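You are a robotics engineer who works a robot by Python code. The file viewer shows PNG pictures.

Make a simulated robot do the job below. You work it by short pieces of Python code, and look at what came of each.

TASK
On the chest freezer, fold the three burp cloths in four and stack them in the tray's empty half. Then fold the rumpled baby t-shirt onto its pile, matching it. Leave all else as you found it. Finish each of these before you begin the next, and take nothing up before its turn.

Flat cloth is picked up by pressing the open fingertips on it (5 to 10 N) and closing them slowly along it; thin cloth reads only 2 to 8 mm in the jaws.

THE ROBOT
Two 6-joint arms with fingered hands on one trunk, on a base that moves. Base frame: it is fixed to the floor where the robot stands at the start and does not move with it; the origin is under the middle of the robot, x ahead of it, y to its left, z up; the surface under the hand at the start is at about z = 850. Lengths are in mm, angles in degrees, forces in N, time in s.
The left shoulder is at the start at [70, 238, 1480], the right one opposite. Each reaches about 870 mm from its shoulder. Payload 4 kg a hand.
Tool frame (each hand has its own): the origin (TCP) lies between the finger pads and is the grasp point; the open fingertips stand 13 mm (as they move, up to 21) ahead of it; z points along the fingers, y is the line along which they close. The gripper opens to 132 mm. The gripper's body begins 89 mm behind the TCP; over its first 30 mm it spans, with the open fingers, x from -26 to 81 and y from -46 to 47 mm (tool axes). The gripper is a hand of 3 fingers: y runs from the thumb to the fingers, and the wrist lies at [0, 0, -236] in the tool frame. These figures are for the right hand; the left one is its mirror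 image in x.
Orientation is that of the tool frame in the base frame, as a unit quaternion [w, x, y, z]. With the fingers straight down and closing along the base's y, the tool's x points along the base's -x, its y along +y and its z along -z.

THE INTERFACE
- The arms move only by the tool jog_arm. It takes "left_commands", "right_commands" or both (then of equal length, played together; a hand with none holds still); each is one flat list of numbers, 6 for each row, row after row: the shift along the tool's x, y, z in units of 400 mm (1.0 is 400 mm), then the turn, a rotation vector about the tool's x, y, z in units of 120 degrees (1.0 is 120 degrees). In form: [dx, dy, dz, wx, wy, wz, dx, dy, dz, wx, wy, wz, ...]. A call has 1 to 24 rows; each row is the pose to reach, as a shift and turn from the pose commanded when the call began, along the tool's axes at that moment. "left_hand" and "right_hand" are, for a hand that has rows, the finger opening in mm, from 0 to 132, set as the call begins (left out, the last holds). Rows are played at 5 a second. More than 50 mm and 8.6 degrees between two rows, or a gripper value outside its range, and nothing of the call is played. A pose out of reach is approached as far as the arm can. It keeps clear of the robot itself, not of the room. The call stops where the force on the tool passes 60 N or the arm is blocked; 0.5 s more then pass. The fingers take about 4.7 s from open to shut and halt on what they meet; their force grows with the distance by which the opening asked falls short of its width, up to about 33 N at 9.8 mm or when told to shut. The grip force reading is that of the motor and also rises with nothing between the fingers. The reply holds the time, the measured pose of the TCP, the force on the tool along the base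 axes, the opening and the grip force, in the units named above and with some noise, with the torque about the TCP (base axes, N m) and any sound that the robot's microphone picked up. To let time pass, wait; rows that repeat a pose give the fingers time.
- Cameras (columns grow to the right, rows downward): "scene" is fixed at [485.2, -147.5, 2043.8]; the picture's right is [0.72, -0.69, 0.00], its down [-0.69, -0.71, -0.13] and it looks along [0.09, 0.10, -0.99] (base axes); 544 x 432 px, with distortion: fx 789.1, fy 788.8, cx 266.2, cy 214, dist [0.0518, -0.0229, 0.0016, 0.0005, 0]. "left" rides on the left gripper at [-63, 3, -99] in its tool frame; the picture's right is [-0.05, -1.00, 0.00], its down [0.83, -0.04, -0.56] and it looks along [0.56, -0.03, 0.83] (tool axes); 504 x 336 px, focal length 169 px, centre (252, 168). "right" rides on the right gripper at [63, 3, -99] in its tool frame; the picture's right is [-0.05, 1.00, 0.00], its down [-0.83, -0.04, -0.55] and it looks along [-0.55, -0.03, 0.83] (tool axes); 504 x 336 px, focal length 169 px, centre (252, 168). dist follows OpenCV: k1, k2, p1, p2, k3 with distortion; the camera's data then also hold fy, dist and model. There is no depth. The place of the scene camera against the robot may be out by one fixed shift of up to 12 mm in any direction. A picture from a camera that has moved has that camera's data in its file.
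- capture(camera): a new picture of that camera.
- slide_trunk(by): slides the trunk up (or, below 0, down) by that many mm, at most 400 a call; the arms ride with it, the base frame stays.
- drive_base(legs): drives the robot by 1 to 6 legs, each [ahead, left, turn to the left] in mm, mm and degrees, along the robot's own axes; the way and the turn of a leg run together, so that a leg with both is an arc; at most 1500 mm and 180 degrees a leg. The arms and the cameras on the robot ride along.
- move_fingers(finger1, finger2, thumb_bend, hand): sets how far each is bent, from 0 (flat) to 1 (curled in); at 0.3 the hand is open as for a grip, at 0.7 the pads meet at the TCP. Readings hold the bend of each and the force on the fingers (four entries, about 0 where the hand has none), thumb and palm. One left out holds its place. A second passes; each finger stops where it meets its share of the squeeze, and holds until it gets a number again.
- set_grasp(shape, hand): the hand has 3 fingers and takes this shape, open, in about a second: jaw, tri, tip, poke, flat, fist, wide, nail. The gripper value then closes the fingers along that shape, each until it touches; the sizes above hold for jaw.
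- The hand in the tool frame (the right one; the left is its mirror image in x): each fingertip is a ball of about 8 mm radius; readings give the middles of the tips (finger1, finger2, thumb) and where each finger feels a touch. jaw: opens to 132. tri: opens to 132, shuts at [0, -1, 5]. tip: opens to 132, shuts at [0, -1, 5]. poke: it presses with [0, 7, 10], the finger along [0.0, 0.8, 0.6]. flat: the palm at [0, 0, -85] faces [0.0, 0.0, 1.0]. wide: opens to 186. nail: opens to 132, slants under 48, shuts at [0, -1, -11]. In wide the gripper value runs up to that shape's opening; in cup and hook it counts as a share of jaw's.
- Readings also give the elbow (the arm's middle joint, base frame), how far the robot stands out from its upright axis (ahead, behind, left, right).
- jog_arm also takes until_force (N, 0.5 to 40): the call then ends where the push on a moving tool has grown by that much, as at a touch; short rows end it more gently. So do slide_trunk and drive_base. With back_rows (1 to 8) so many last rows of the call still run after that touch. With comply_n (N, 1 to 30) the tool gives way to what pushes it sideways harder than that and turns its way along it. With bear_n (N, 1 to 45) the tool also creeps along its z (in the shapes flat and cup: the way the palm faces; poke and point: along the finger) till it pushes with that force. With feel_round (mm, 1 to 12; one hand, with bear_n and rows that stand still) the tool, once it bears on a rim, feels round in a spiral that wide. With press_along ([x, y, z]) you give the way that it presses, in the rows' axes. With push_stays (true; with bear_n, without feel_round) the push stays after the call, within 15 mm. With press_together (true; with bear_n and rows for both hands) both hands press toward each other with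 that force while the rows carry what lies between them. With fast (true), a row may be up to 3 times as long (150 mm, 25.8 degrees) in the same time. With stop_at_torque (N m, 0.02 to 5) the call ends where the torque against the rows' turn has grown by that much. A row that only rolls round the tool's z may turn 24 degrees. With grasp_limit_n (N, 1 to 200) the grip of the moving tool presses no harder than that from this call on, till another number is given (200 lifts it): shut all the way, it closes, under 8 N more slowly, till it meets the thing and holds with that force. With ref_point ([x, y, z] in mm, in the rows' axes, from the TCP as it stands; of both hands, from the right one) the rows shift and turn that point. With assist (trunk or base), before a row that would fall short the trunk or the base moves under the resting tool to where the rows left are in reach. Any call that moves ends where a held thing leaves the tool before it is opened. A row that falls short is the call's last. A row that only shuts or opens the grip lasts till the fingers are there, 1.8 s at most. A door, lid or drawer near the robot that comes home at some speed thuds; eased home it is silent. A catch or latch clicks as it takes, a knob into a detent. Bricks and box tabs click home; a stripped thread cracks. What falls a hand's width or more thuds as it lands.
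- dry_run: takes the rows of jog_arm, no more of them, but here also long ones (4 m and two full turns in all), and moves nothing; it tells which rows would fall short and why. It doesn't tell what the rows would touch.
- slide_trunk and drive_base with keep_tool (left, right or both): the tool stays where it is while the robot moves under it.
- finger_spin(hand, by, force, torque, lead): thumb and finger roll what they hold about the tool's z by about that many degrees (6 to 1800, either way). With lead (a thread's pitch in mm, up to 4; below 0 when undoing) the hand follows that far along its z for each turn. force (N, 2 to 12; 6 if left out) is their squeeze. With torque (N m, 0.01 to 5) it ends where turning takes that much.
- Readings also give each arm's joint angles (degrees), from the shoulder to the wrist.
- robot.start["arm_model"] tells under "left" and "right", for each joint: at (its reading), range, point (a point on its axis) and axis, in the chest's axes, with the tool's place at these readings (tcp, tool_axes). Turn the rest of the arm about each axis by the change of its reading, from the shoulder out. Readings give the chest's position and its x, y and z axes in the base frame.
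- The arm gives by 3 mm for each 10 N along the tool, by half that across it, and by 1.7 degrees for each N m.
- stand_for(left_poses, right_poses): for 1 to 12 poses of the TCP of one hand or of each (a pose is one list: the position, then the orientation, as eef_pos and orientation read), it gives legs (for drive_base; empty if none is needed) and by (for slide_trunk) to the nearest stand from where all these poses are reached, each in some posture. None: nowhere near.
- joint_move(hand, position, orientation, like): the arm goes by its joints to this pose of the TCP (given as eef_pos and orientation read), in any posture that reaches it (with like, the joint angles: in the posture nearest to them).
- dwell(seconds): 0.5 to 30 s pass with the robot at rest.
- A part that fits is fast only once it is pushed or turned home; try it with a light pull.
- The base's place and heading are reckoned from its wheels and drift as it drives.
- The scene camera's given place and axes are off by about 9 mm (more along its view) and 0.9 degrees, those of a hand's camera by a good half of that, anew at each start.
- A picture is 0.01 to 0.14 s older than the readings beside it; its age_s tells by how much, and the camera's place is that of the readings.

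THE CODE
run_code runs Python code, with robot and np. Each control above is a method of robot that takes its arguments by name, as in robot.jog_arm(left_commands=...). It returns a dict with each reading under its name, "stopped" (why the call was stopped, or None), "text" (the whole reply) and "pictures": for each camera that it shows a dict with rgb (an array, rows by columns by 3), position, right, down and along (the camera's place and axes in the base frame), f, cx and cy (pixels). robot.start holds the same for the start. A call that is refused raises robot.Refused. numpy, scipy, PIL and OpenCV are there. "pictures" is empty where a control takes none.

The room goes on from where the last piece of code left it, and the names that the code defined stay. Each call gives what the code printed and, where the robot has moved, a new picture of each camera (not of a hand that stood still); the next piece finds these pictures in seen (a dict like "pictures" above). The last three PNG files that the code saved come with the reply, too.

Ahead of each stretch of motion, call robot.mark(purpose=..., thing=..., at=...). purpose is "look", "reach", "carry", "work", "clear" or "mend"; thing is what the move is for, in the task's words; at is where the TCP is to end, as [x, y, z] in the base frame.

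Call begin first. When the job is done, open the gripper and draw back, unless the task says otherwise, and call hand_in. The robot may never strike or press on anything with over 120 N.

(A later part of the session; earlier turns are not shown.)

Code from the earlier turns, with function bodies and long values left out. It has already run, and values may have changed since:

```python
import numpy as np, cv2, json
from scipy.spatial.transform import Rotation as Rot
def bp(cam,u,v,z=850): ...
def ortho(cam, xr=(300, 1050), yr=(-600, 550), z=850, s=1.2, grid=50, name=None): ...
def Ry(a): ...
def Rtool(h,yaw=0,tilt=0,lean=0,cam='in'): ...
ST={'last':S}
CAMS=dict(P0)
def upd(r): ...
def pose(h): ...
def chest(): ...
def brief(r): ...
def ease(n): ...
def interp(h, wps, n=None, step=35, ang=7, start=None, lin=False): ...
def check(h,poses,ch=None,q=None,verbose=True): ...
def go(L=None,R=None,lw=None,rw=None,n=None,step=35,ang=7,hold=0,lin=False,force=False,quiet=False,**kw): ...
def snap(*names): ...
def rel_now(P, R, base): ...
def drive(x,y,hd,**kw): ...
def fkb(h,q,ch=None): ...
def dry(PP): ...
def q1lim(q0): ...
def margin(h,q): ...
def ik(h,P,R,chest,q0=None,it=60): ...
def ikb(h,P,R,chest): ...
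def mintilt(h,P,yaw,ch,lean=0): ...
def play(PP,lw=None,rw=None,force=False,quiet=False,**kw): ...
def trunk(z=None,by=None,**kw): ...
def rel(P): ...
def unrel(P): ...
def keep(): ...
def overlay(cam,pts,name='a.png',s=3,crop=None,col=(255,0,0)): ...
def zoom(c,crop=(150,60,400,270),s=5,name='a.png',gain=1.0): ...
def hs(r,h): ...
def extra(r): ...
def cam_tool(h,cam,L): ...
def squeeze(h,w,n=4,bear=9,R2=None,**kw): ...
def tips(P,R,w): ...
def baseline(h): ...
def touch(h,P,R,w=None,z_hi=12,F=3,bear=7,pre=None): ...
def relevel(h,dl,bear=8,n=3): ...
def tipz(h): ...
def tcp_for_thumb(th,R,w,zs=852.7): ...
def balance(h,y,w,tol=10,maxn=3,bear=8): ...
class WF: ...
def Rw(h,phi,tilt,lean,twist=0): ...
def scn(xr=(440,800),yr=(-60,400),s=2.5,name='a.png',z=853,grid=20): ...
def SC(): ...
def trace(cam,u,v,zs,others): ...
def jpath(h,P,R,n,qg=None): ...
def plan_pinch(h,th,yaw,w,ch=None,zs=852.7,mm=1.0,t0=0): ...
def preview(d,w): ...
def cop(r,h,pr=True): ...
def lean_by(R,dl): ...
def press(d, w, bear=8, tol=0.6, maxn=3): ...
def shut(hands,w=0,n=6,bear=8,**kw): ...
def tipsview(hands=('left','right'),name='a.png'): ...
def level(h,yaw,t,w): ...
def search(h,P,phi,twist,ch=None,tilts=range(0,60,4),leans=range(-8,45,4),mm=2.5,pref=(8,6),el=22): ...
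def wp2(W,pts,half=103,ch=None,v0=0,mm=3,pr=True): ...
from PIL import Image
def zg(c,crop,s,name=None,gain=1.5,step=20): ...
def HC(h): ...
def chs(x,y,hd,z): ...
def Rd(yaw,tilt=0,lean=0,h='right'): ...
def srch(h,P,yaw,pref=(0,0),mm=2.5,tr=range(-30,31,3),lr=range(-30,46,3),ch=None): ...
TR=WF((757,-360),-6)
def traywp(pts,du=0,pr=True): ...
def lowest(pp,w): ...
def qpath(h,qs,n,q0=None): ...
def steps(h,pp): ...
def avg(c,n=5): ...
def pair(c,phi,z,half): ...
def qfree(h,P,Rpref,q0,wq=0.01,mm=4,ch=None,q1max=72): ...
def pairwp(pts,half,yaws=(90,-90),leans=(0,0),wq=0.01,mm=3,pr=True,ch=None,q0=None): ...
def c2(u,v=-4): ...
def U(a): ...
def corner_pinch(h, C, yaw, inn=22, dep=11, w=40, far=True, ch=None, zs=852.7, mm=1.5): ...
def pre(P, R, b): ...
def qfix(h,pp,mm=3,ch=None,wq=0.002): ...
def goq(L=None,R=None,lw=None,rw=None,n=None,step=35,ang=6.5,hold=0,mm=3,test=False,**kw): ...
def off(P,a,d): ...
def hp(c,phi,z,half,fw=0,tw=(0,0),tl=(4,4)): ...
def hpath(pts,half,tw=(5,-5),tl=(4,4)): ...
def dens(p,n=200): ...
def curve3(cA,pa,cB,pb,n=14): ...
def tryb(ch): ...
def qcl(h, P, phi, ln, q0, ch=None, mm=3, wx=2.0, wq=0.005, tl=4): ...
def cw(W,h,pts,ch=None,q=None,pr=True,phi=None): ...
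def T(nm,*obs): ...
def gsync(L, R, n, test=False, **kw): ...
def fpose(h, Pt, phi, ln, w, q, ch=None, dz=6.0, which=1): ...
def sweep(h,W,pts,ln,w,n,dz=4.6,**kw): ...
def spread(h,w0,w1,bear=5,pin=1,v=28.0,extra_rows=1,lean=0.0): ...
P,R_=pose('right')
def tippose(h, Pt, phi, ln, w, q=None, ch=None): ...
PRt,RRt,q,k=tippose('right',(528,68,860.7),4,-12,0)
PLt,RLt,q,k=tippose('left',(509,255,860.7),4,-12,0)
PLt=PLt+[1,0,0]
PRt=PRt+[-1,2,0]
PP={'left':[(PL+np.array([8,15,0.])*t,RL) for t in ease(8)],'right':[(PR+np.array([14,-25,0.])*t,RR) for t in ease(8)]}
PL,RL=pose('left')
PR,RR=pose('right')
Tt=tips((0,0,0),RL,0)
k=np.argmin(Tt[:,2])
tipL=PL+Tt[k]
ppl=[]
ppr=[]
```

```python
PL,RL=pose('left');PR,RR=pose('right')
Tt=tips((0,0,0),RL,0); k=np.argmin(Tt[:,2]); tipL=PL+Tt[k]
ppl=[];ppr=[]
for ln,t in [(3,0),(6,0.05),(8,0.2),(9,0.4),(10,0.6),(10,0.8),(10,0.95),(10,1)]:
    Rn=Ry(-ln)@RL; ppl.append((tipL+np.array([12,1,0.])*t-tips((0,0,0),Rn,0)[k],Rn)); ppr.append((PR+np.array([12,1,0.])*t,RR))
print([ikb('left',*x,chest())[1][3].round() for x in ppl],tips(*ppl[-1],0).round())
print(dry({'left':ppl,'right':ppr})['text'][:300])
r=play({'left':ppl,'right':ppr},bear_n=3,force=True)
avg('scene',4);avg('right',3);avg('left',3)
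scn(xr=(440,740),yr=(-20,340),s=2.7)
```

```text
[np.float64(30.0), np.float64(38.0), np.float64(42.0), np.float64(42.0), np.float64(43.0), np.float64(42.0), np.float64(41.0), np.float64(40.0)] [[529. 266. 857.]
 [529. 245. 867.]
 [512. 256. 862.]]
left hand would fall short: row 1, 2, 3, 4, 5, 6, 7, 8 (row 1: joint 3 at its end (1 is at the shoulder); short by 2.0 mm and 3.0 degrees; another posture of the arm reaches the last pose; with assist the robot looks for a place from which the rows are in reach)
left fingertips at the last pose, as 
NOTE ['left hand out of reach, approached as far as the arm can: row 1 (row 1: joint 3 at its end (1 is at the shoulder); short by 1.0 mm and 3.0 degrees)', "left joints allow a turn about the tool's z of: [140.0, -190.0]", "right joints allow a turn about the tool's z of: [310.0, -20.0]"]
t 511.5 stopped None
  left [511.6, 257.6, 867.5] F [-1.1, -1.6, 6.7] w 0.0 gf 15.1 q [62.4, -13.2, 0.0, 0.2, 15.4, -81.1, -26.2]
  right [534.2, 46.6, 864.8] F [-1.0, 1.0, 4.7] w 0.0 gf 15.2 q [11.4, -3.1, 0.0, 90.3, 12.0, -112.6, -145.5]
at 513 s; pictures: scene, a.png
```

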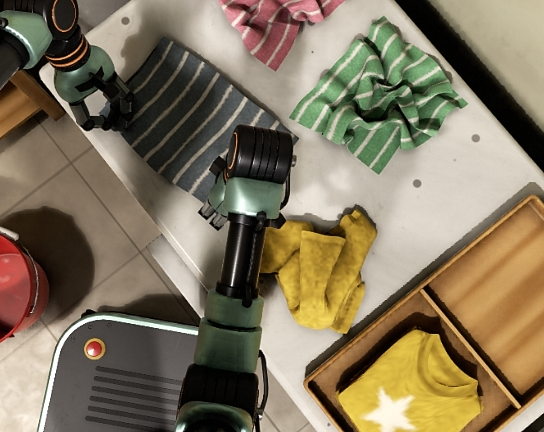

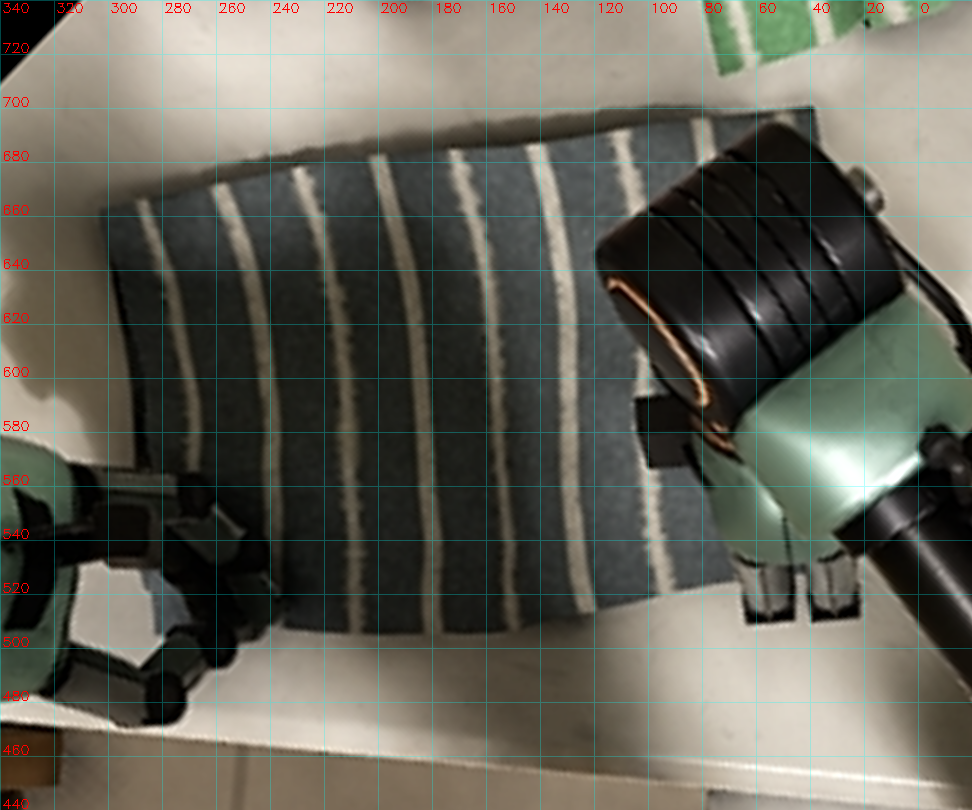

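```python
robot.mark(purpose='clear',thing='blue burp cloth',at=[511,257,912])
r=trunk(by=45); brief(r)
q0=np.array(ST['last']['left_joint angles']); q1=np.array([28,-5,0,88,12,-108,-20.])
for t in np.linspace(0,1,9): print(fkb('left',q0+(q1-q0)*t)[0].round(),end=' ')
print(fkb('left',q1)[1][:,2].round(2))
avg('scene',4);avg('right',3);avg('left',3)
scn(xr=(440,740),yr=(-20,340),s=2.7)
```

```text
chest [91.7, -68.7, 1410.3] None
t 514.0 stopped None
  left [512.7, 257.9, 909.4] F [-0.6, -0.3, -0.1] w 0.0 gf 2.8 q [61.7, -13.2, 0.0, 0.9, 15.3, -80.9, -26.2]
  right [535.5, 47.1, 908.3] F [-0.1, 0.7, -0.6] w 0.0 gf 3.4 q [11.2, -3.0, 0.0, 90.1, 12.0, -112.1, -145.6]
[511. 258. 913.] [527. 278. 920.] [537. 297. 930.] [540. 316. 942.] [537. 333. 956.] [528. 349. 973.] [515. 361. 991.] [ 496.  370. 1010.] [ 473.  375. 1031.] [ 0.26 -0.15 -0.95]
at 514 s; pictures: scene, right, left, a.png
```

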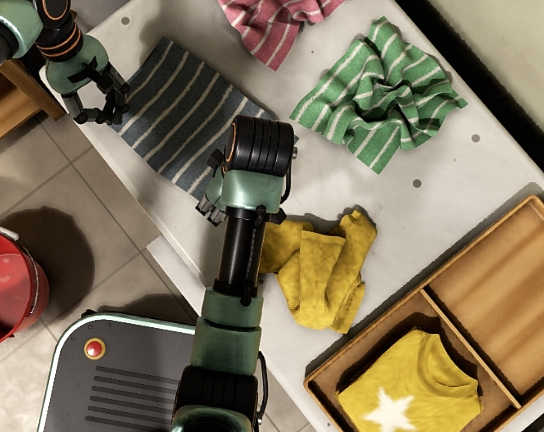

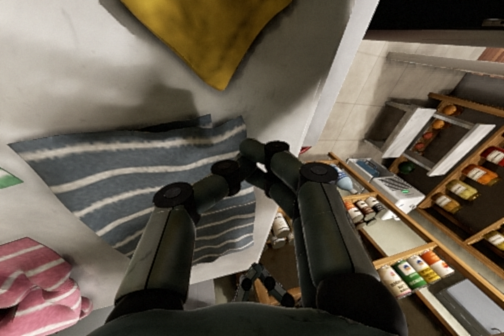

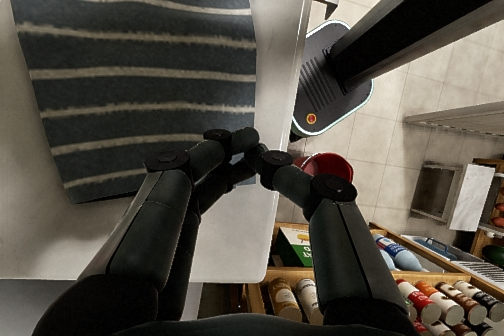

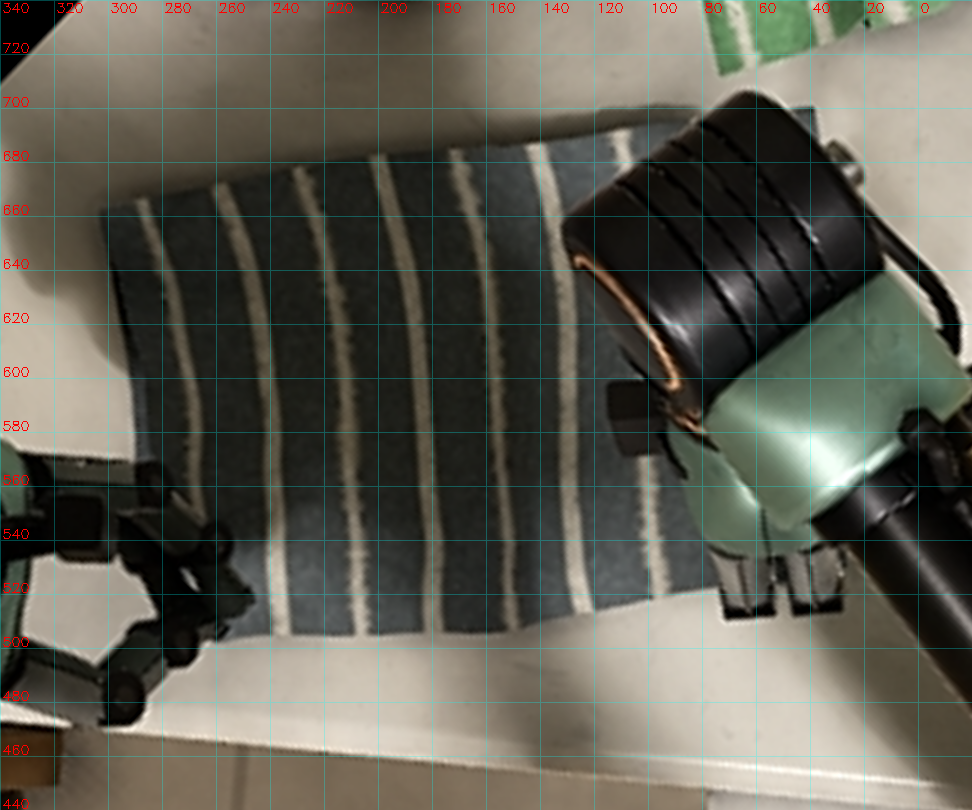

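```python
def quat(R):
    q=Rot.from_matrix(R).as_quat(); return [float(q[3]),float(q[0]),float(q[1]),float(q[2])]
q1=np.array([26,-6,0,94,12,-108,-20.]); p,r_=fkb('left',q1); print(p.round())
robot.mark(purpose='clear',thing='blue burp cloth',at=[float(x) for x in p.round()])
r=upd(robot.joint_move(hand='left',position=[float(x) for x in p],orientation=quat(r_),like=[float(x) for x in q1])); brief(r)
yaw=97;w=48
c=np.array([604,160.])
P0,R0_,t=plan_pinch('right',c-U(yaw)[:2]*(w/2+8.5),yaw,w,zs=854.7); print(P0,t)
robot.mark(purpose='reach',thing='blue burp cloth: its middle, for the second fold',at=[604,160,868])
r=goq(None,[(P0+[0,0,28],R0_)],rw=w)
avg('right',3)
preview({'right':(P0,R0_)},w+6)
```

```text
[ 475.  368. 1049.]
t 517.8 stopped None
  left [474.9, 367.7, 1050.3] F [0.0, -0.3, 0.1] w 0.0 gf 2.9 q [25.8, -6.0, 0.0, 95.2, 12.0, -108.6, -20.1]
  right [534.9, 46.3, 908.6] F [0.1, 0.7, -0.4] w 0.0 gf 3.0 q [11.2, -3.0, 0.0, 90.1, 12.0, -112.2, -145.6]
[604.4271824  160.03748652 868.98819048] 6
right dev max 4 end 4 (np.float64(10.4), np.float64(7.0))
NOTE ["right joints allow a turn about the tool's z of: [220.0, -110.0]"]
t 522.1 stopped None
  left [475.1, 367.9, 1049.2] F [-0.3, -0.3, 0.0] w 0.0 gf 3.3 q [25.7, -6.1, 0.0, 95.1, 11.9, -108.5, -20.1]
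  right [605.4, 159.3, 896.4] F [0.0, 0.4, -0.4] w 47.9 gf 0.0 q [34.4, -11.3, 0.0, 53.7, -3.1, -95.7, -54.7]
at 522 s; pictures: scene, right, left, a.png
```

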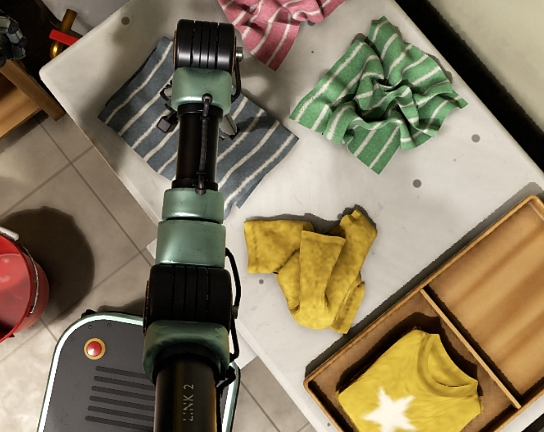

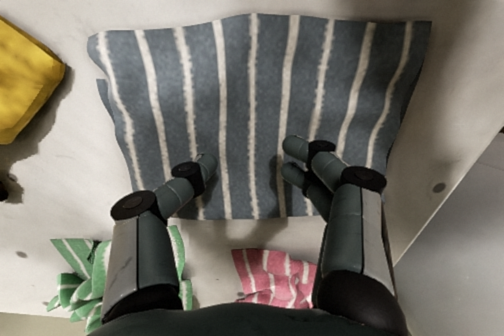

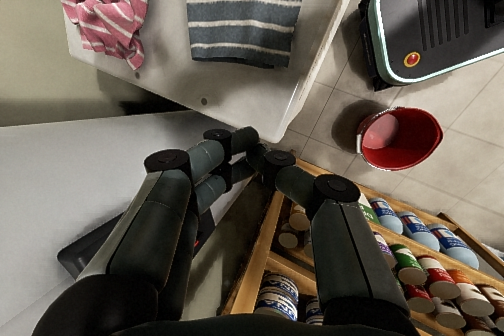

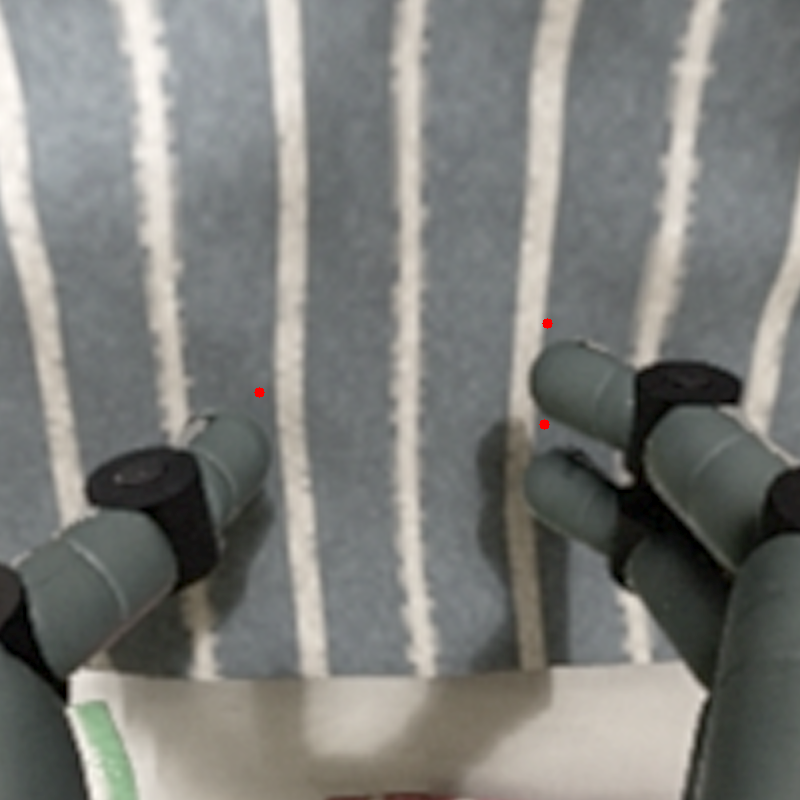

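```python
robot.mark(purpose='work',thing='blue burp cloth: second fold',at=[610,155,1040])
P0=P0+[-1,1,0]
ys=press({'right':(P0,R0_)},w,bear=8,maxn=2)
shut(['right'],18,5,bear=8,grasp_limit_n=15); shut(['right'],0,4,bear=5)
P,R_=pose('right')
pp=[(P+[0,0,z],R_) for z in (5,13,22,32)]
r=play({'right':pp})
avg('right',2)
```

```text
right cop 25.5 Fz -8.5 z 866.9 lean 0.5 w 46.2 ff [0.0, 0.0, 0.1, 0.0, 0.0, 0.0]
   right cop 32.1 Fz -6.9 z 867.1 lean 1.0 w 46.9 ff [0.0, 0.0, 0.1, 0.1, 0.0, 0.1]
   right cop 9.1 Fz -6.7 z 866.8 lean 1.8 w 48.8 ff [0.1, 0.1, 0.1, 0.0, 0.0, 0.1]
[] 528.3
right [602.1, 163.0, 865.5] F [-0.3, 1.0, 9.1] w 12.0 gf 0.7 ff [0.0, 0.0, 0.1, 0.1, 0.0, 0.0] tips [[11.6, 12.3, 5.4], [-12.1, 12.5, 3.5], [0.5, -12.0, 3.3]] touch None
[] 529.5
right [602.4, 162.2, 865.2] F [-0.3, 0.0, 4.7] w 10.3 gf 15.5 ff [0.0, 0.1, 0.1, 0.0, 0.1, 0.0] tips [[11.4, 9.0, 4.6], [-11.8, 9.5, 2.6], [-0.4, -9.5, 2.0]] touch None
NOTE ["right joints allow a turn about the tool's z of: [220.0, -110.0]"]
t 530.8 stopped None
  left [475.1, 368.0, 1049.5] F [0.0, -0.2, 0.3] w 0.0 gf 2.8 q [25.8, -6.0, 0.0, 95.1, 12.0, -108.5, -20.1]
  right [602.4, 161.2, 895.0] F [0.1, 0.3, -0.6] w 9.7 gf 14.9 q [31.0, -12.6, 0.0, 59.0, -5.7, -94.5, -54.9]
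at 531 s; pictures: scene, right
```

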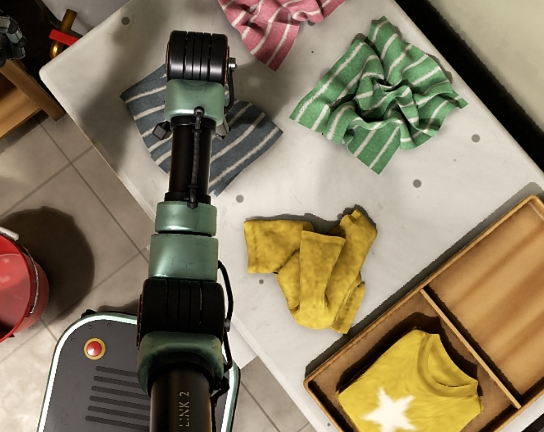

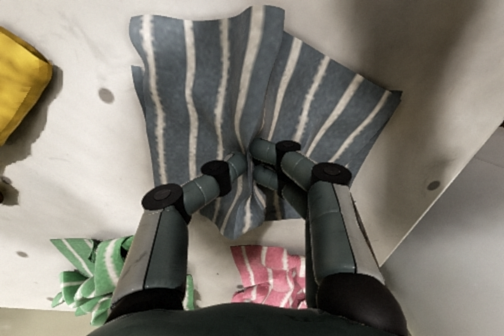

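```python
P,R_=pose('right')
wp=[]
for pt,yw in [((603,160,960),97),((612,150,1025),97),((640,100,1048),94),((700,-20,1050),90),((750,-150,1046),86)]:
    s=srch('right',pt,yw); print(pt,s); wp.append((np.array(pt,float),Rtool('right',yw,s[0],s[1])))
tw=traywp([(160,1003,6),(116,985,9),(68,960,12),(25,928,15),(-15,900,15),(-54,883,15)],du=3)
PP=goq(None,wp,test=True)
q=np.array(ST['last']['right_joint angles'])
for p,r_ in PP['right']+tw:
    q,e,m=ik('right',p,r_,chest(),q); print(p.round(),q.round().astype(int).tolist(),round(e,1),round(m,1))
```

```text
(603, 160, 960) (12, 0, 2.6)
(612, 150, 1025) (3, 15, 3.2)
(640, 100, 1048) (-6, 12, 3.1)
(700, -20, 1050) (-6, 9, 3.2)
(750, -150, 1046) (0, 0, 2.8)
160 1003 [ 777. -201. 1003.] (0, 6, 18.7)
116 985 [ 772. -245.  985.] (0, 9, 28.6)
68 960 [ 767. -293.  960.] (0, 12, 38.9)
25 928 [ 763. -335.  928.] (0, 15, 45.3)
-15 900 [ 758. -375.  900.] (0, 15, 46.8)
-54 883 [ 754. -414.  883.] (0, 15, 44.6)
right dev max 3 end 0 (np.float64(41.8), np.float64(6.5))
[602. 161. 915.] [35, -11, 0, 56, -1, -99, -55] 0.0 3.0
[603. 161. 939.] [36, -11, 0, 58, -1, -103, -54] 0.0 3.0
[603. 160. 963.] [37, -11, 0, 61, -1, -108, -54] 0.0 3.0
[605. 158. 988.] [33, -11, 0, 72, 2, -110, -55] 0.0 3.0
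[ 608.  154. 1012.] [29, -10, 0, 82, 5, -111, -55] 0.0 3.0
[ 615.  145. 1031.] [26, -9, 0, 91, 5, -111, -56] 0.0 2.7
[ 634.  111. 1046.] [24, -7, 0, 98, 2, -112, -56] 0.0 2.9
[ 652.   77. 1049.] [22, -1, 0, 102, 6, -112, -54] 0.0 3.0
[ 670.   43. 1050.] [21, 6, 0, 103, 13, -112, -52] 0.0 3.0
[ 687.    9. 1050.] [21, 13, 0, 103, 19, -112, -49] 0.0 3.0
[ 702.  -24. 1050.] [21, 20, 0, 102, 25, -112, -48] 0.0 3.1
[ 715.  -56. 1050.] [21, 25, 0, 100, 29, -112, -48] 0.0 2.7
[ 727.  -85. 1049.] [21, 29, 0, 97, 32, -112, -48] 0.0 2.6
[ 736. -111. 1048.] [21, 33, 0, 95, 35, -112, -49] 0.0 2.6
[ 744. -133. 1047.] [22, 35, 0, 92, 36, -112, -49] 0.0 2.7
[ 750. -150. 1046.] [22, 37, 0, 90, 37, -112, -50] 0.0 2.8
[ 777. -201. 1003.] [16, 46, 0, 81, 50, -96, -54] 0.0 18.7
[ 772. -245.  985.] [7, 54, 0, 80, 61, -86, -57] 0.0 28.6
[ 767. -293.  960.] [-1, 60, 0, 75, 72, -76, -64] 0.0 38.9
[ 763. -335.  928.] [-5, 61, 0, 66, 80, -70, -75] 0.0 45.3
[ 758. -375.  900.] [-4, 59, 0, 57, 81, -68, -84] 0.0 46.8
[ 754. -414.  883.] [-1, 58, 0, 47, 82, -68, -94] 0.0 44.6
at 531 s; pictures: none, as the robot has not moved
```

```python
robot.mark(purpose='carry',thing='blue burp cloth to the tray',at=[750,-150,1046])
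r=goq(None,wp,step=30)
avg('right',3);avg('scene',3);avg('left',3)
Image.fromarray(zg(CAMS['left'],(100,0,300,100),5,None,1.5)).save('a.png')
```

```text
right dev max 3 end 0 (np.float64(37.0), np.float64(6.8))
NOTE ["right joints allow a turn about the tool's z of: [220.0, -120.0]"]
t 534.9 stopped None
  left [475.8, 367.0, 1049.6] F [0.2, -0.2, 0.4] w 0.0 gf 3.1 q [25.8, -6.0, 0.0, 95.0, 12.0, -108.5, -20.1]
  right [751.4, -151.7, 1044.3] F [0.1, 0.3, -0.9] w 8.6 gf 14.9 q [21.5, 37.7, 0.0, 90.8, 38.1, -112.1, -50.2]
at 536 s; pictures: scene, right, a.png
```

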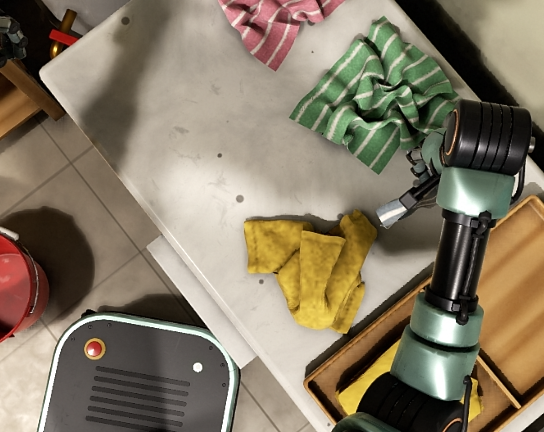

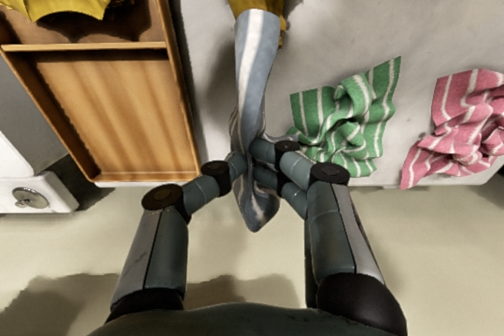

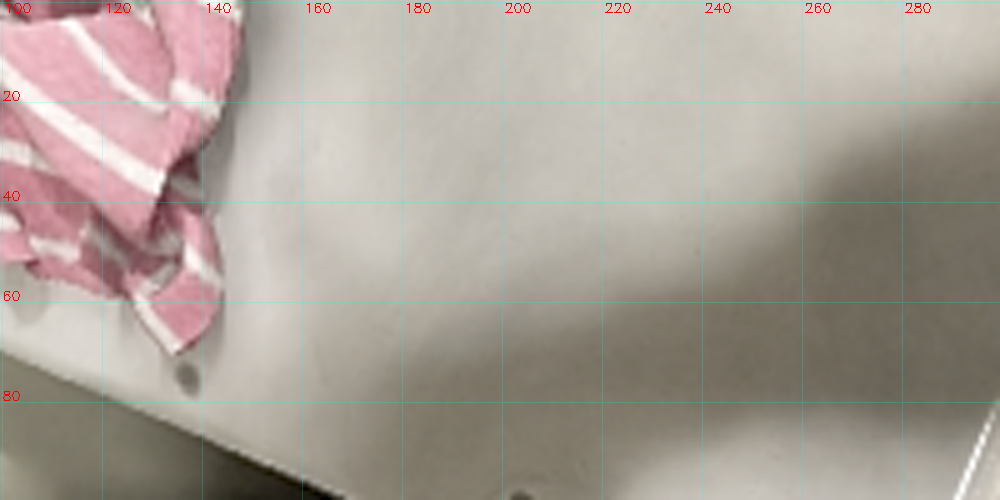

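```python
Rc=HC('right')
for nm,p,z in [('far-left rim',(201,180),883),('div-left',(165,45),883),('far-right',(86,183),883),('div-right',(3,48),883),('floor far-left',(192,174),856)]:
    print(nm,TR.inv(bp(Rc,*p,z)).round())
im=ortho(Rc,xr=(600,900),yr=(-500,-200),z=883,s=3,grid=20,name='a.png')
```

```text
far-left rim [109. 111. 883.]
div-left [-103.  103.  883.]
far-right [ 112. -116.  883.]
div-right [-104. -101.  883.]
floor far-left [114.  85. 856.]
at 536 s; pictures: a.png
```

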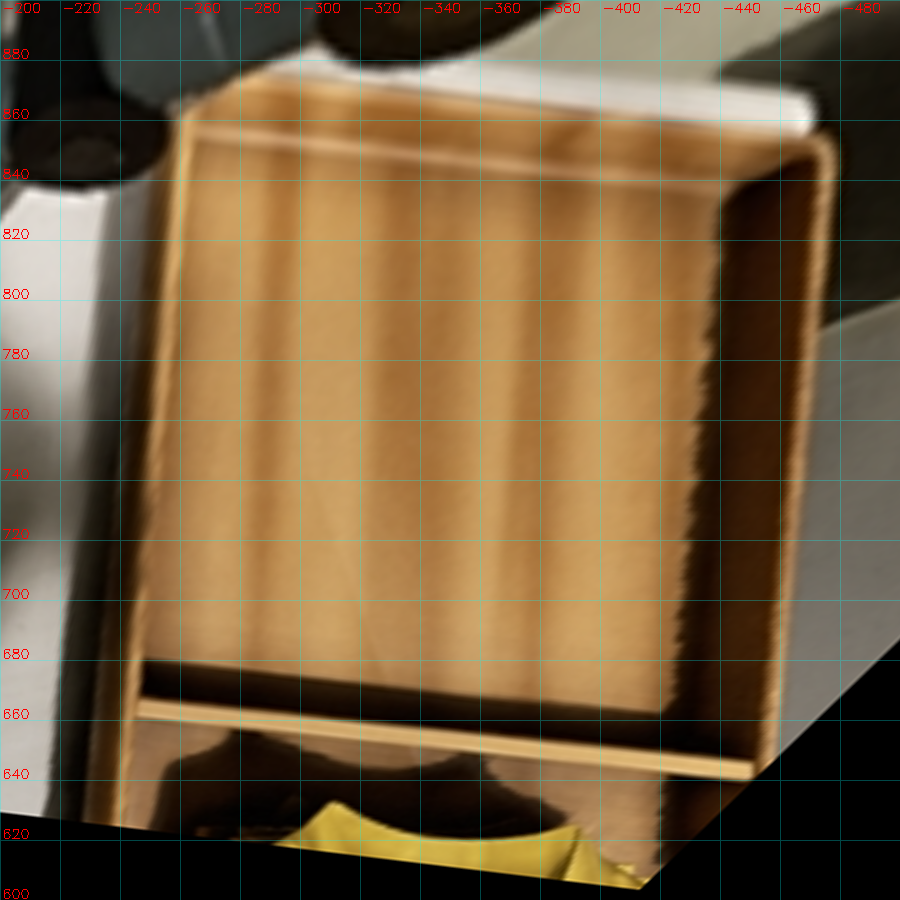

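```python
tw=traywp([(160,1003,6),(116,985,9),(68,960,12),(25,928,15),(-15,900,15),(-54,883,15)],du=9,pr=False)
robot.mark(purpose='carry',thing='blue burp cloth into the tray',at=[760,-414,883])
r=go(None,tw,step=14)
avg('right',3);avg('scene',3)
scn(xr=(620,920),yr=(-500,-200),s=3,z=865)
```

```text
NOTE ["right joints allow a turn about the tool's z of: [230.0, -110.0]"]
NOTE ["right joints allow a turn about the tool's z of: [260.0, -70.0]"]
t 542.8 stopped None
  left [475.8, 366.9, 1049.6] F [0.3, -0.1, 0.4] w 0.0 gf 3.2 q [25.9, -5.9, 0.0, 94.8, 12.1, -108.4, -20.1]
  right [760.2, -414.8, 883.3] F [-0.2, 0.6, -0.2] w 8.4 gf 14.8 q [0.9, 57.8, 0.0, 45.1, 81.8, -69.1, -94.5]
at 543 s; pictures: scene, right, a.png
```

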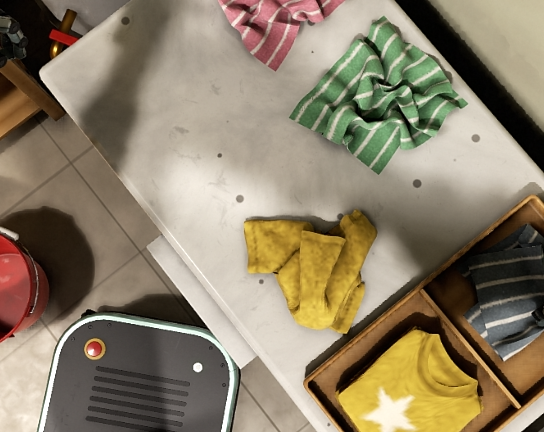

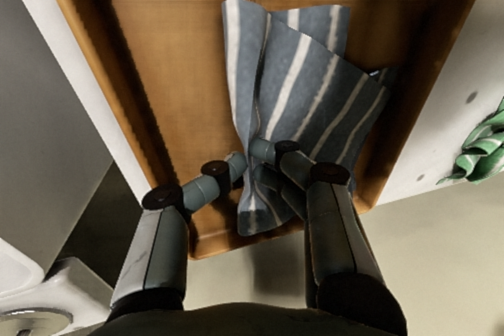

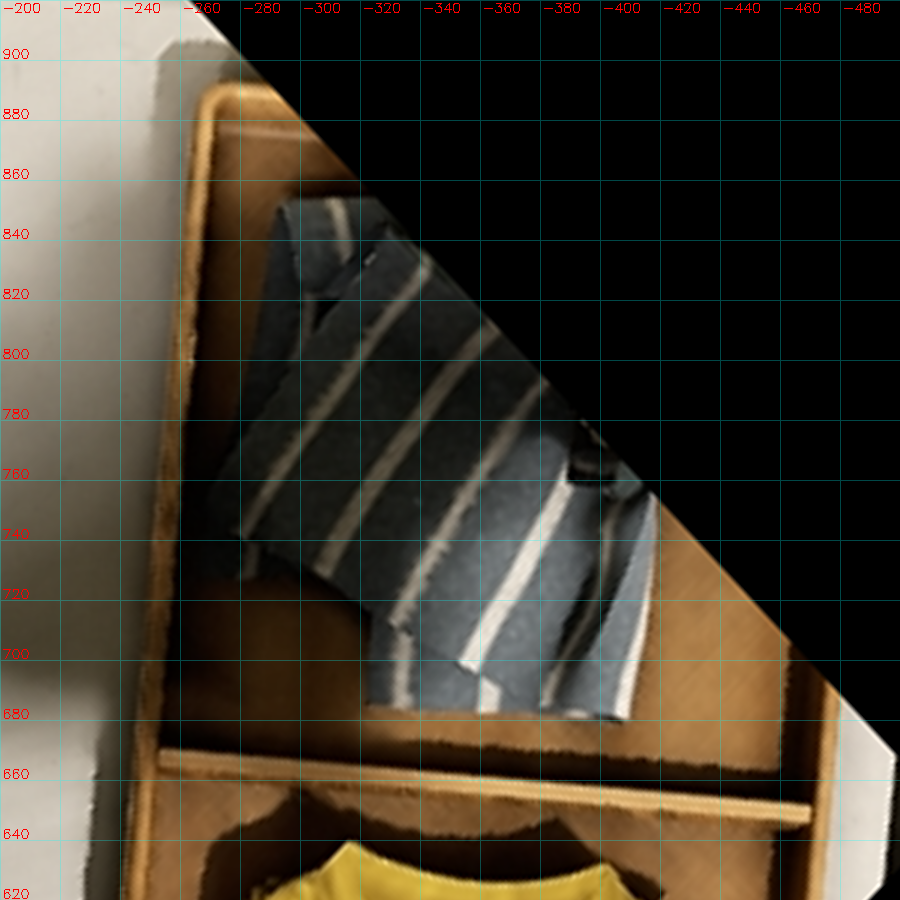

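```python
avg('right',8);avg('scene',8)
a=zg(CAMS['right'],(200,0,420,260),3.8,None,1.9)
b=zg(CAMS['scene'],(440,200,544,380),5.49,None,2.6,20)
Image.fromarray(np.hstack([a[:988],b[:988]])).save('a.png')
```

```text
at 543 s; pictures: a.png
```

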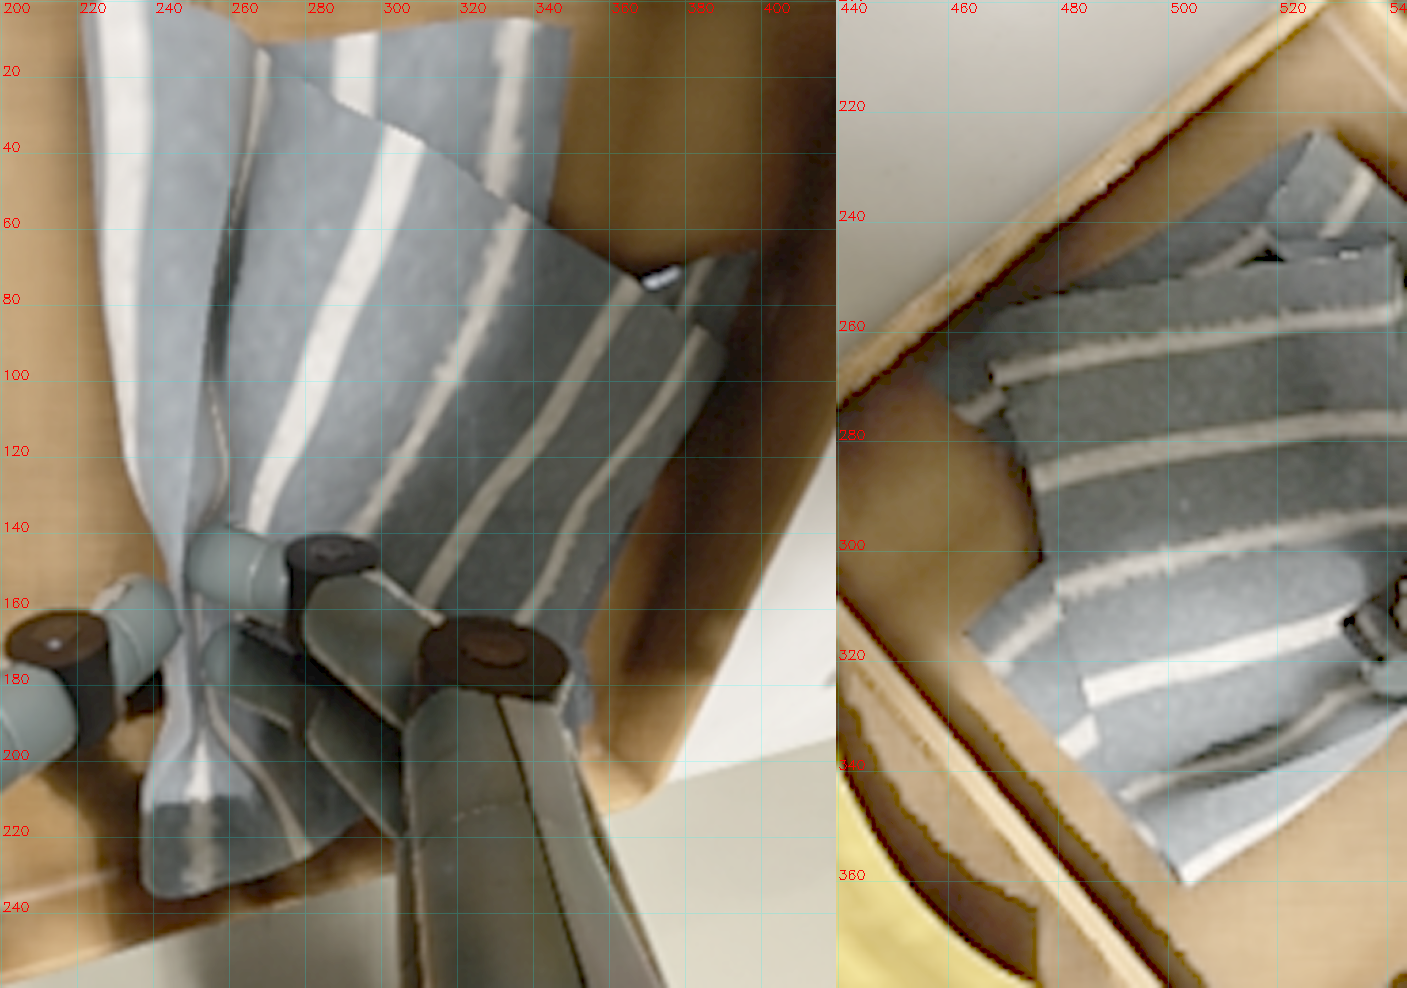

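```python
P,R_=pose('right')
robot.mark(purpose='clear',thing='blue burp cloth',at=[745,-370,960])
pp=[(P+[0,0,z],R_) for z in (0,0,1,2,4,8,18,32,46)]
r=play({'right':pp},rw=36)
s=srch('right',(735,-345,965),55); print(s)
r=goq(None,[(np.array([735,-345,965.]),Rtool('right',55,s[0],s[1]))],rw=60)
avg('right',5);avg('scene',5)
Rc=HC('right')
im=ortho(Rc,xr=(620,900),yr=(-480,-220),z=860,s=3,grid=20); im=(255*(im/255.)**(1/1.7)).astype(np.uint8)
im2=scn(xr=(620,900),yr=(-480,-220),s=3,z=860,name=None); im2=(255*(im2/255.)**(1/1.7)).astype(np.uint8)
Image.fromarray(np.hstack([im,im2])).save('a.png')
```

```text
NOTE ["right joints allow a turn about the tool's z of: [260.0, -80.0]"]
t 545.9 stopped None
  left [475.6, 366.9, 1049.6] F [0.1, -0.1, 0.1] w 0.0 gf 3.1 q [25.9, -5.9, 0.0, 94.8, 12.2, -108.4, -20.1]
  right [759.9, -414.1, 928.8] F [0.0, 0.6, 0.2] w 37.2 gf 0.0 q [-9.7, 66.4, 0.0, 56.5, 91.6, -67.6, -87.5]
(0, 0, 40.3)
NOTE ["right joints allow a turn about the tool's z of: [190.0, -140.0]"]
t 547.4 stopped None
  left [475.8, 367.1, 1049.6] F [0.1, -0.1, 0.4] w 0.0 gf 3.5 q [25.9, -5.9, 0.0, 94.8, 12.1, -108.4, -20.1]
  right [735.7, -344.8, 964.8] F [0.2, 0.4, -0.2] w 59.9 gf 0.1 q [-15.0, 71.0, 0.0, 84.8, 72.3, -73.1, -24.8]
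at 547 s; pictures: scene, right, a.png
```

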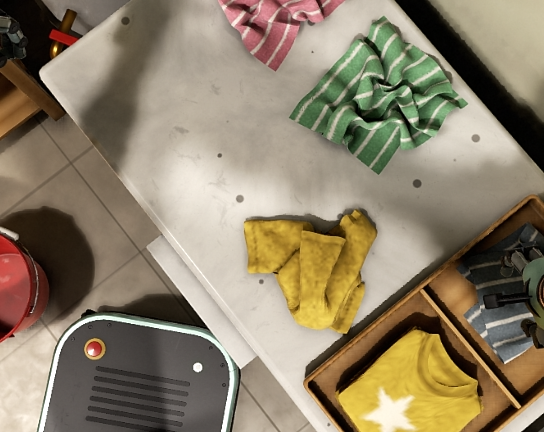

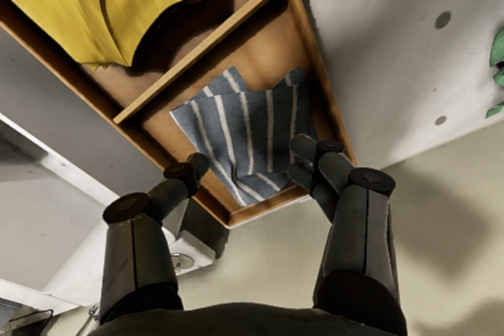

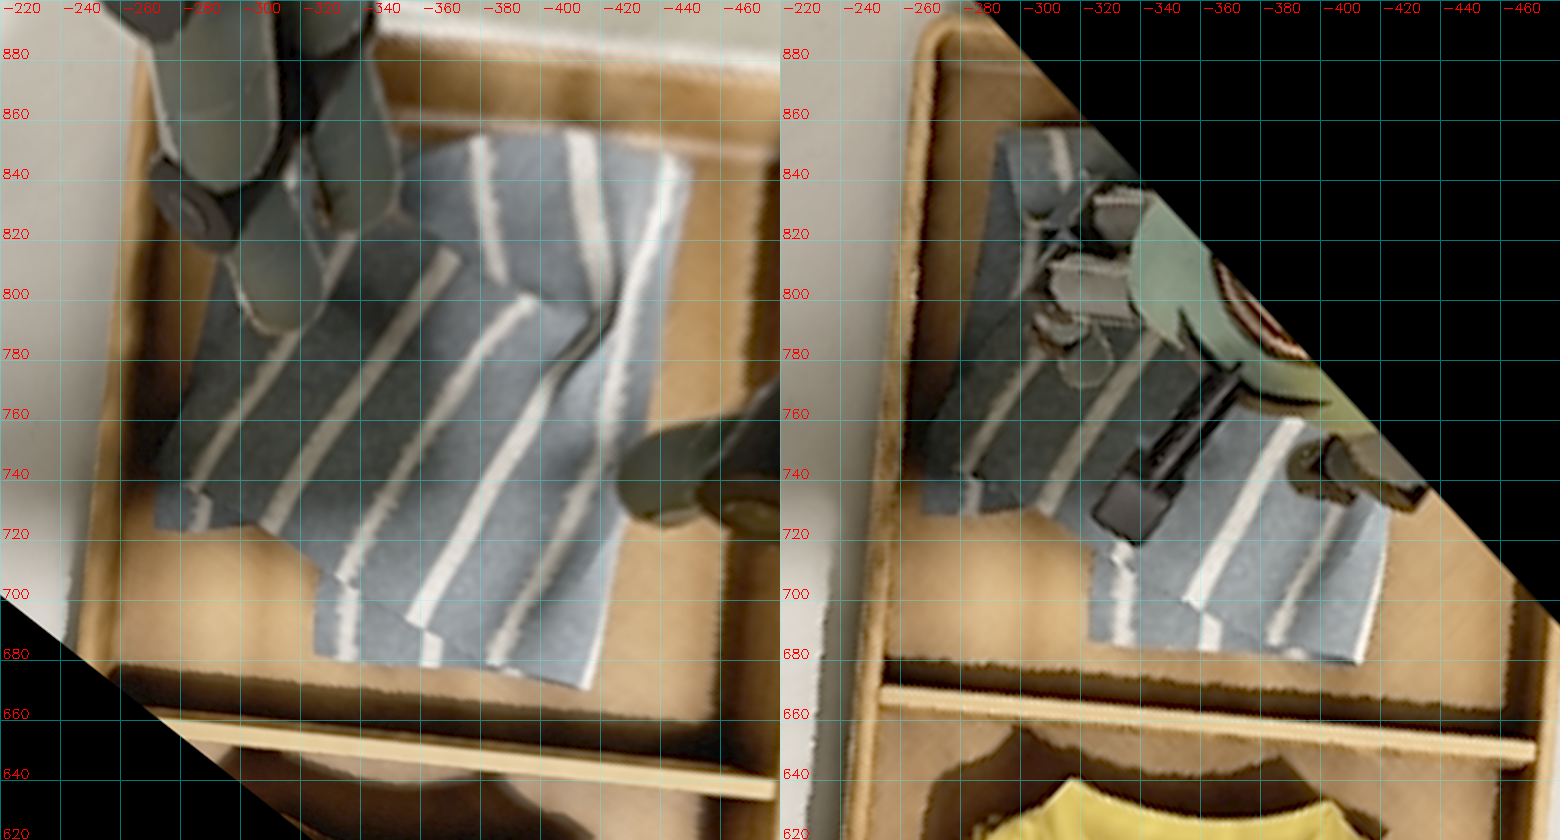

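```python
yaw=78;w=42
c=np.array([783,-320.])
o=plan_pinch('right',c-U(yaw)[:2]*(w/2+8.5),yaw,w,zs=860); P0,R0_,t=o; print(P0,t,tips(P0,R0_,w).round(),ikb('right',P0,R0_,chest())[1].round())
robot.mark(purpose='mend',thing='blue burp cloth: take its upper end',at=[783,-320,874])
r=goq(None,[(P0+[0,0,45],R0_)],rw=w)
avg('right',6)
Rc=HC('right')
im=ortho(Rc,xr=(660,900),yr=(-470,-230),z=862,s=3.5,grid=20); im=(255*(im/255.)**(1/1.8)).astype(np.uint8)
Image.fromarray(im).save('b.png')
preview({'right':(P0,R0_)},w+6)
```

```text
[ 783.01356706 -319.93617202  873.69925303] 0 [[ 778. -289.  868.]
 [ 801. -294.  868.]
 [ 777. -349.  870.]] [ 14.  44.   0.  55.  42. -79. -66.]
NOTE ["right joints allow a turn about the tool's z of: [230.0, -110.0]"]
t 548.7 stopped None
  left [475.9, 367.0, 1049.6] F [0.4, -0.1, 0.3] w 0.0 gf 3.7 q [25.8, -6.0, 0.0, 95.0, 12.0, -108.5, -20.1]
  right [782.4, -319.6, 918.5] F [0.0, 0.1, 0.0] w 41.0 gf 0.0 q [10.1, 49.4, 0.0, 65.3, 48.2, -84.5, -61.4]
at 549 s; pictures: scene, right, b.png, a.png
```

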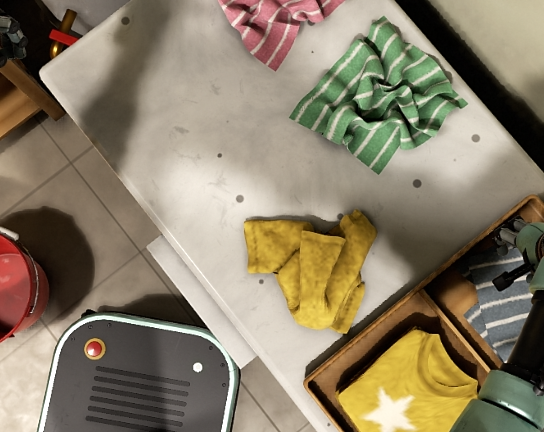

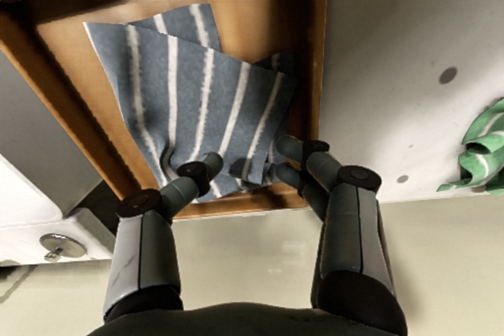

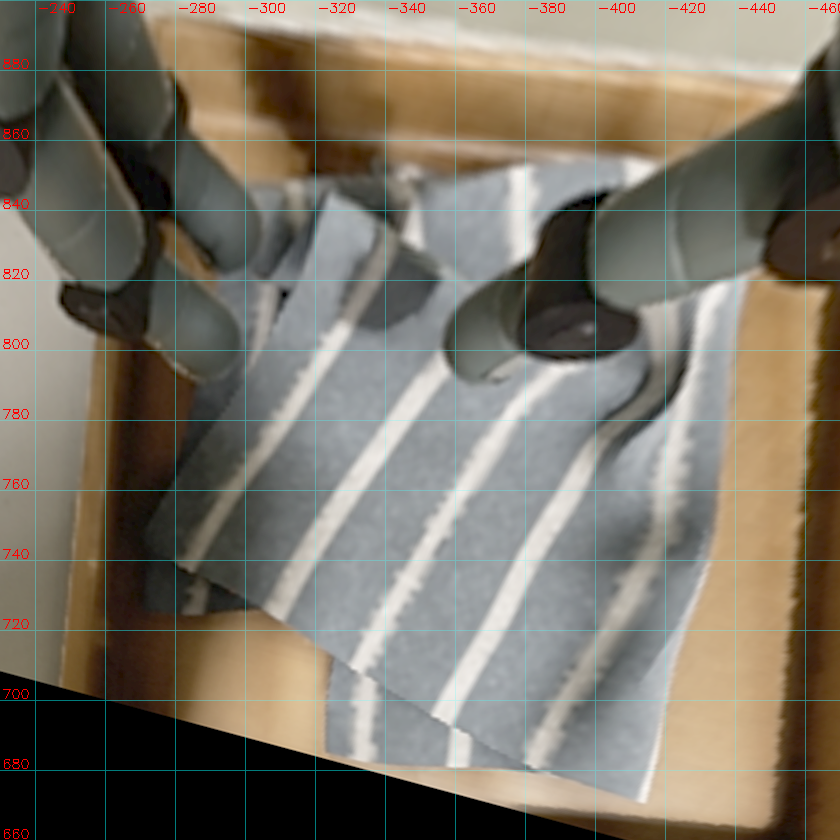

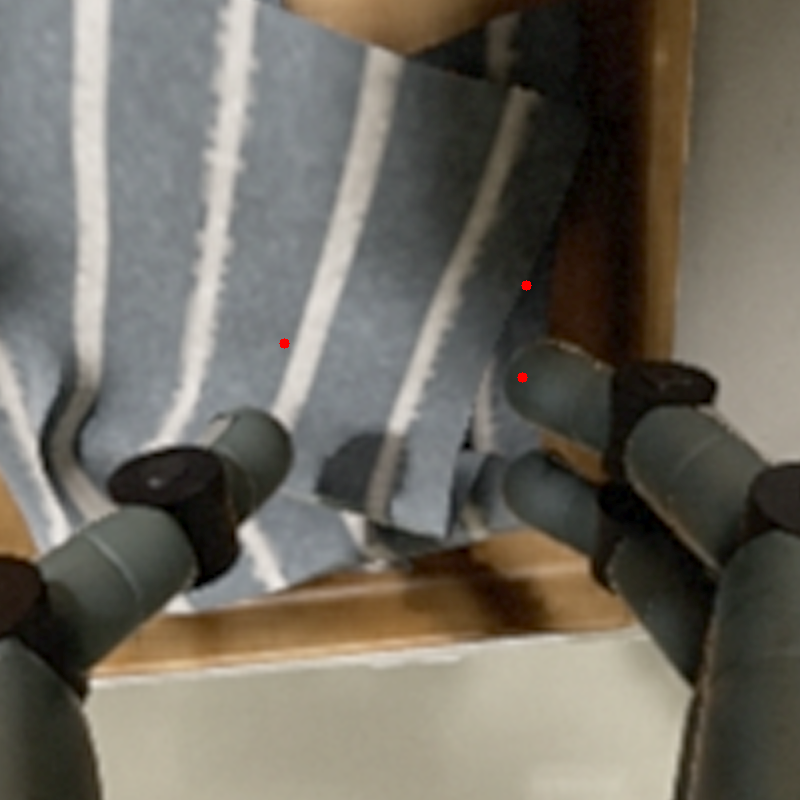

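```python
R1=lean_by(R0_,-3.5); Tt=tips((0,0,0),R1,w); P1=np.array([781,-322.5,0]); P1[2]=866-Tt[:,2].min(); print(tips(P1,R1,w).round(1))
r=play({'right':interp('right',[(P1+[0,0,12],R1)],4)},quiet=True)
ys=press({'right':(P1,R1)},w,bear=8,maxn=3)
shut(['right'],16,5,bear=8,grasp_limit_n=15); shut(['right'],0,4,bear=5)
P,R_=pose('right')
r=play({'right':[(P+[0,0,z],R_) for z in (5,13,24,36,46)]})
avg('right',3);avg('scene',3)
Image.fromarray(zg(CAMS['right'],(60,0,400,260),3,None,1.8)).save('a.png')
```

```text
[[ 775.5 -291.7  866. ]
 [ 798.6 -296.6  866. ]
 [ 774.8 -351.6  871.7]]
   right cop 19.7 Fz -9.3 z 873.6 lean -4.1 w 41.6 ff [0.0, 0.0, 0.0, 0.1, 0.1, 0.0]
   right cop 27.7 Fz -9.4 z 874.0 lean -3.5 w 41.8 ff [0.0, 0.0, 0.1, 0.0, 0.1, 0.1]
   right cop 23.2 Fz -6.7 z 873.1 lean -2.6 w 42.4 ff [0.0, 0.0, 0.0, 0.1, 0.0, 0.1]
   right cop 23.0 Fz -7.7 z 872.7 lean -1.6 w 42.6 ff [0.0, 0.0, 0.0, 0.0, 0.0, 0.0]
[] 556.7
right [781.0, -321.4, 871.6] F [-0.2, 0.9, 9.6] w 11.8 gf 1.1 ff [0.0, 0.1, 0.1, 0.1, 0.0, 0.1] tips [[11.9, 11.4, 2.4], [-11.8, 12.3, 3.0], [0.4, -9.8, 1.8]] touch None
[] 558.2
right [781.0, -321.6, 872.1] F [0.2, 0.8, 5.4] w 8.4 gf 14.8 ff [0.0, 0.1, 0.0, 0.0, 0.0, 0.1] tips [[11.8, 8.5, 4.0], [-12.6, 9.8, 3.5], [-0.2, -9.9, 1.9]] touch None
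NOTE ["right joints allow a turn about the tool's z of: [230.0, -110.0]"]
t 559.8 stopped None
  left [475.7, 367.0, 1049.7] F [0.2, -0.3, 0.2] w 0.0 gf 3.0 q [25.9, -5.9, 0.0, 94.9, 12.1, -108.5, -20.1]
  right [779.8, -322.5, 915.4] F [0.4, 0.3, -0.2] w 7.0 gf 14.8 q [9.3, 49.3, 0.0, 66.1, 47.2, -84.1, -60.8]
at 560 s; pictures: scene, right, a.png
```

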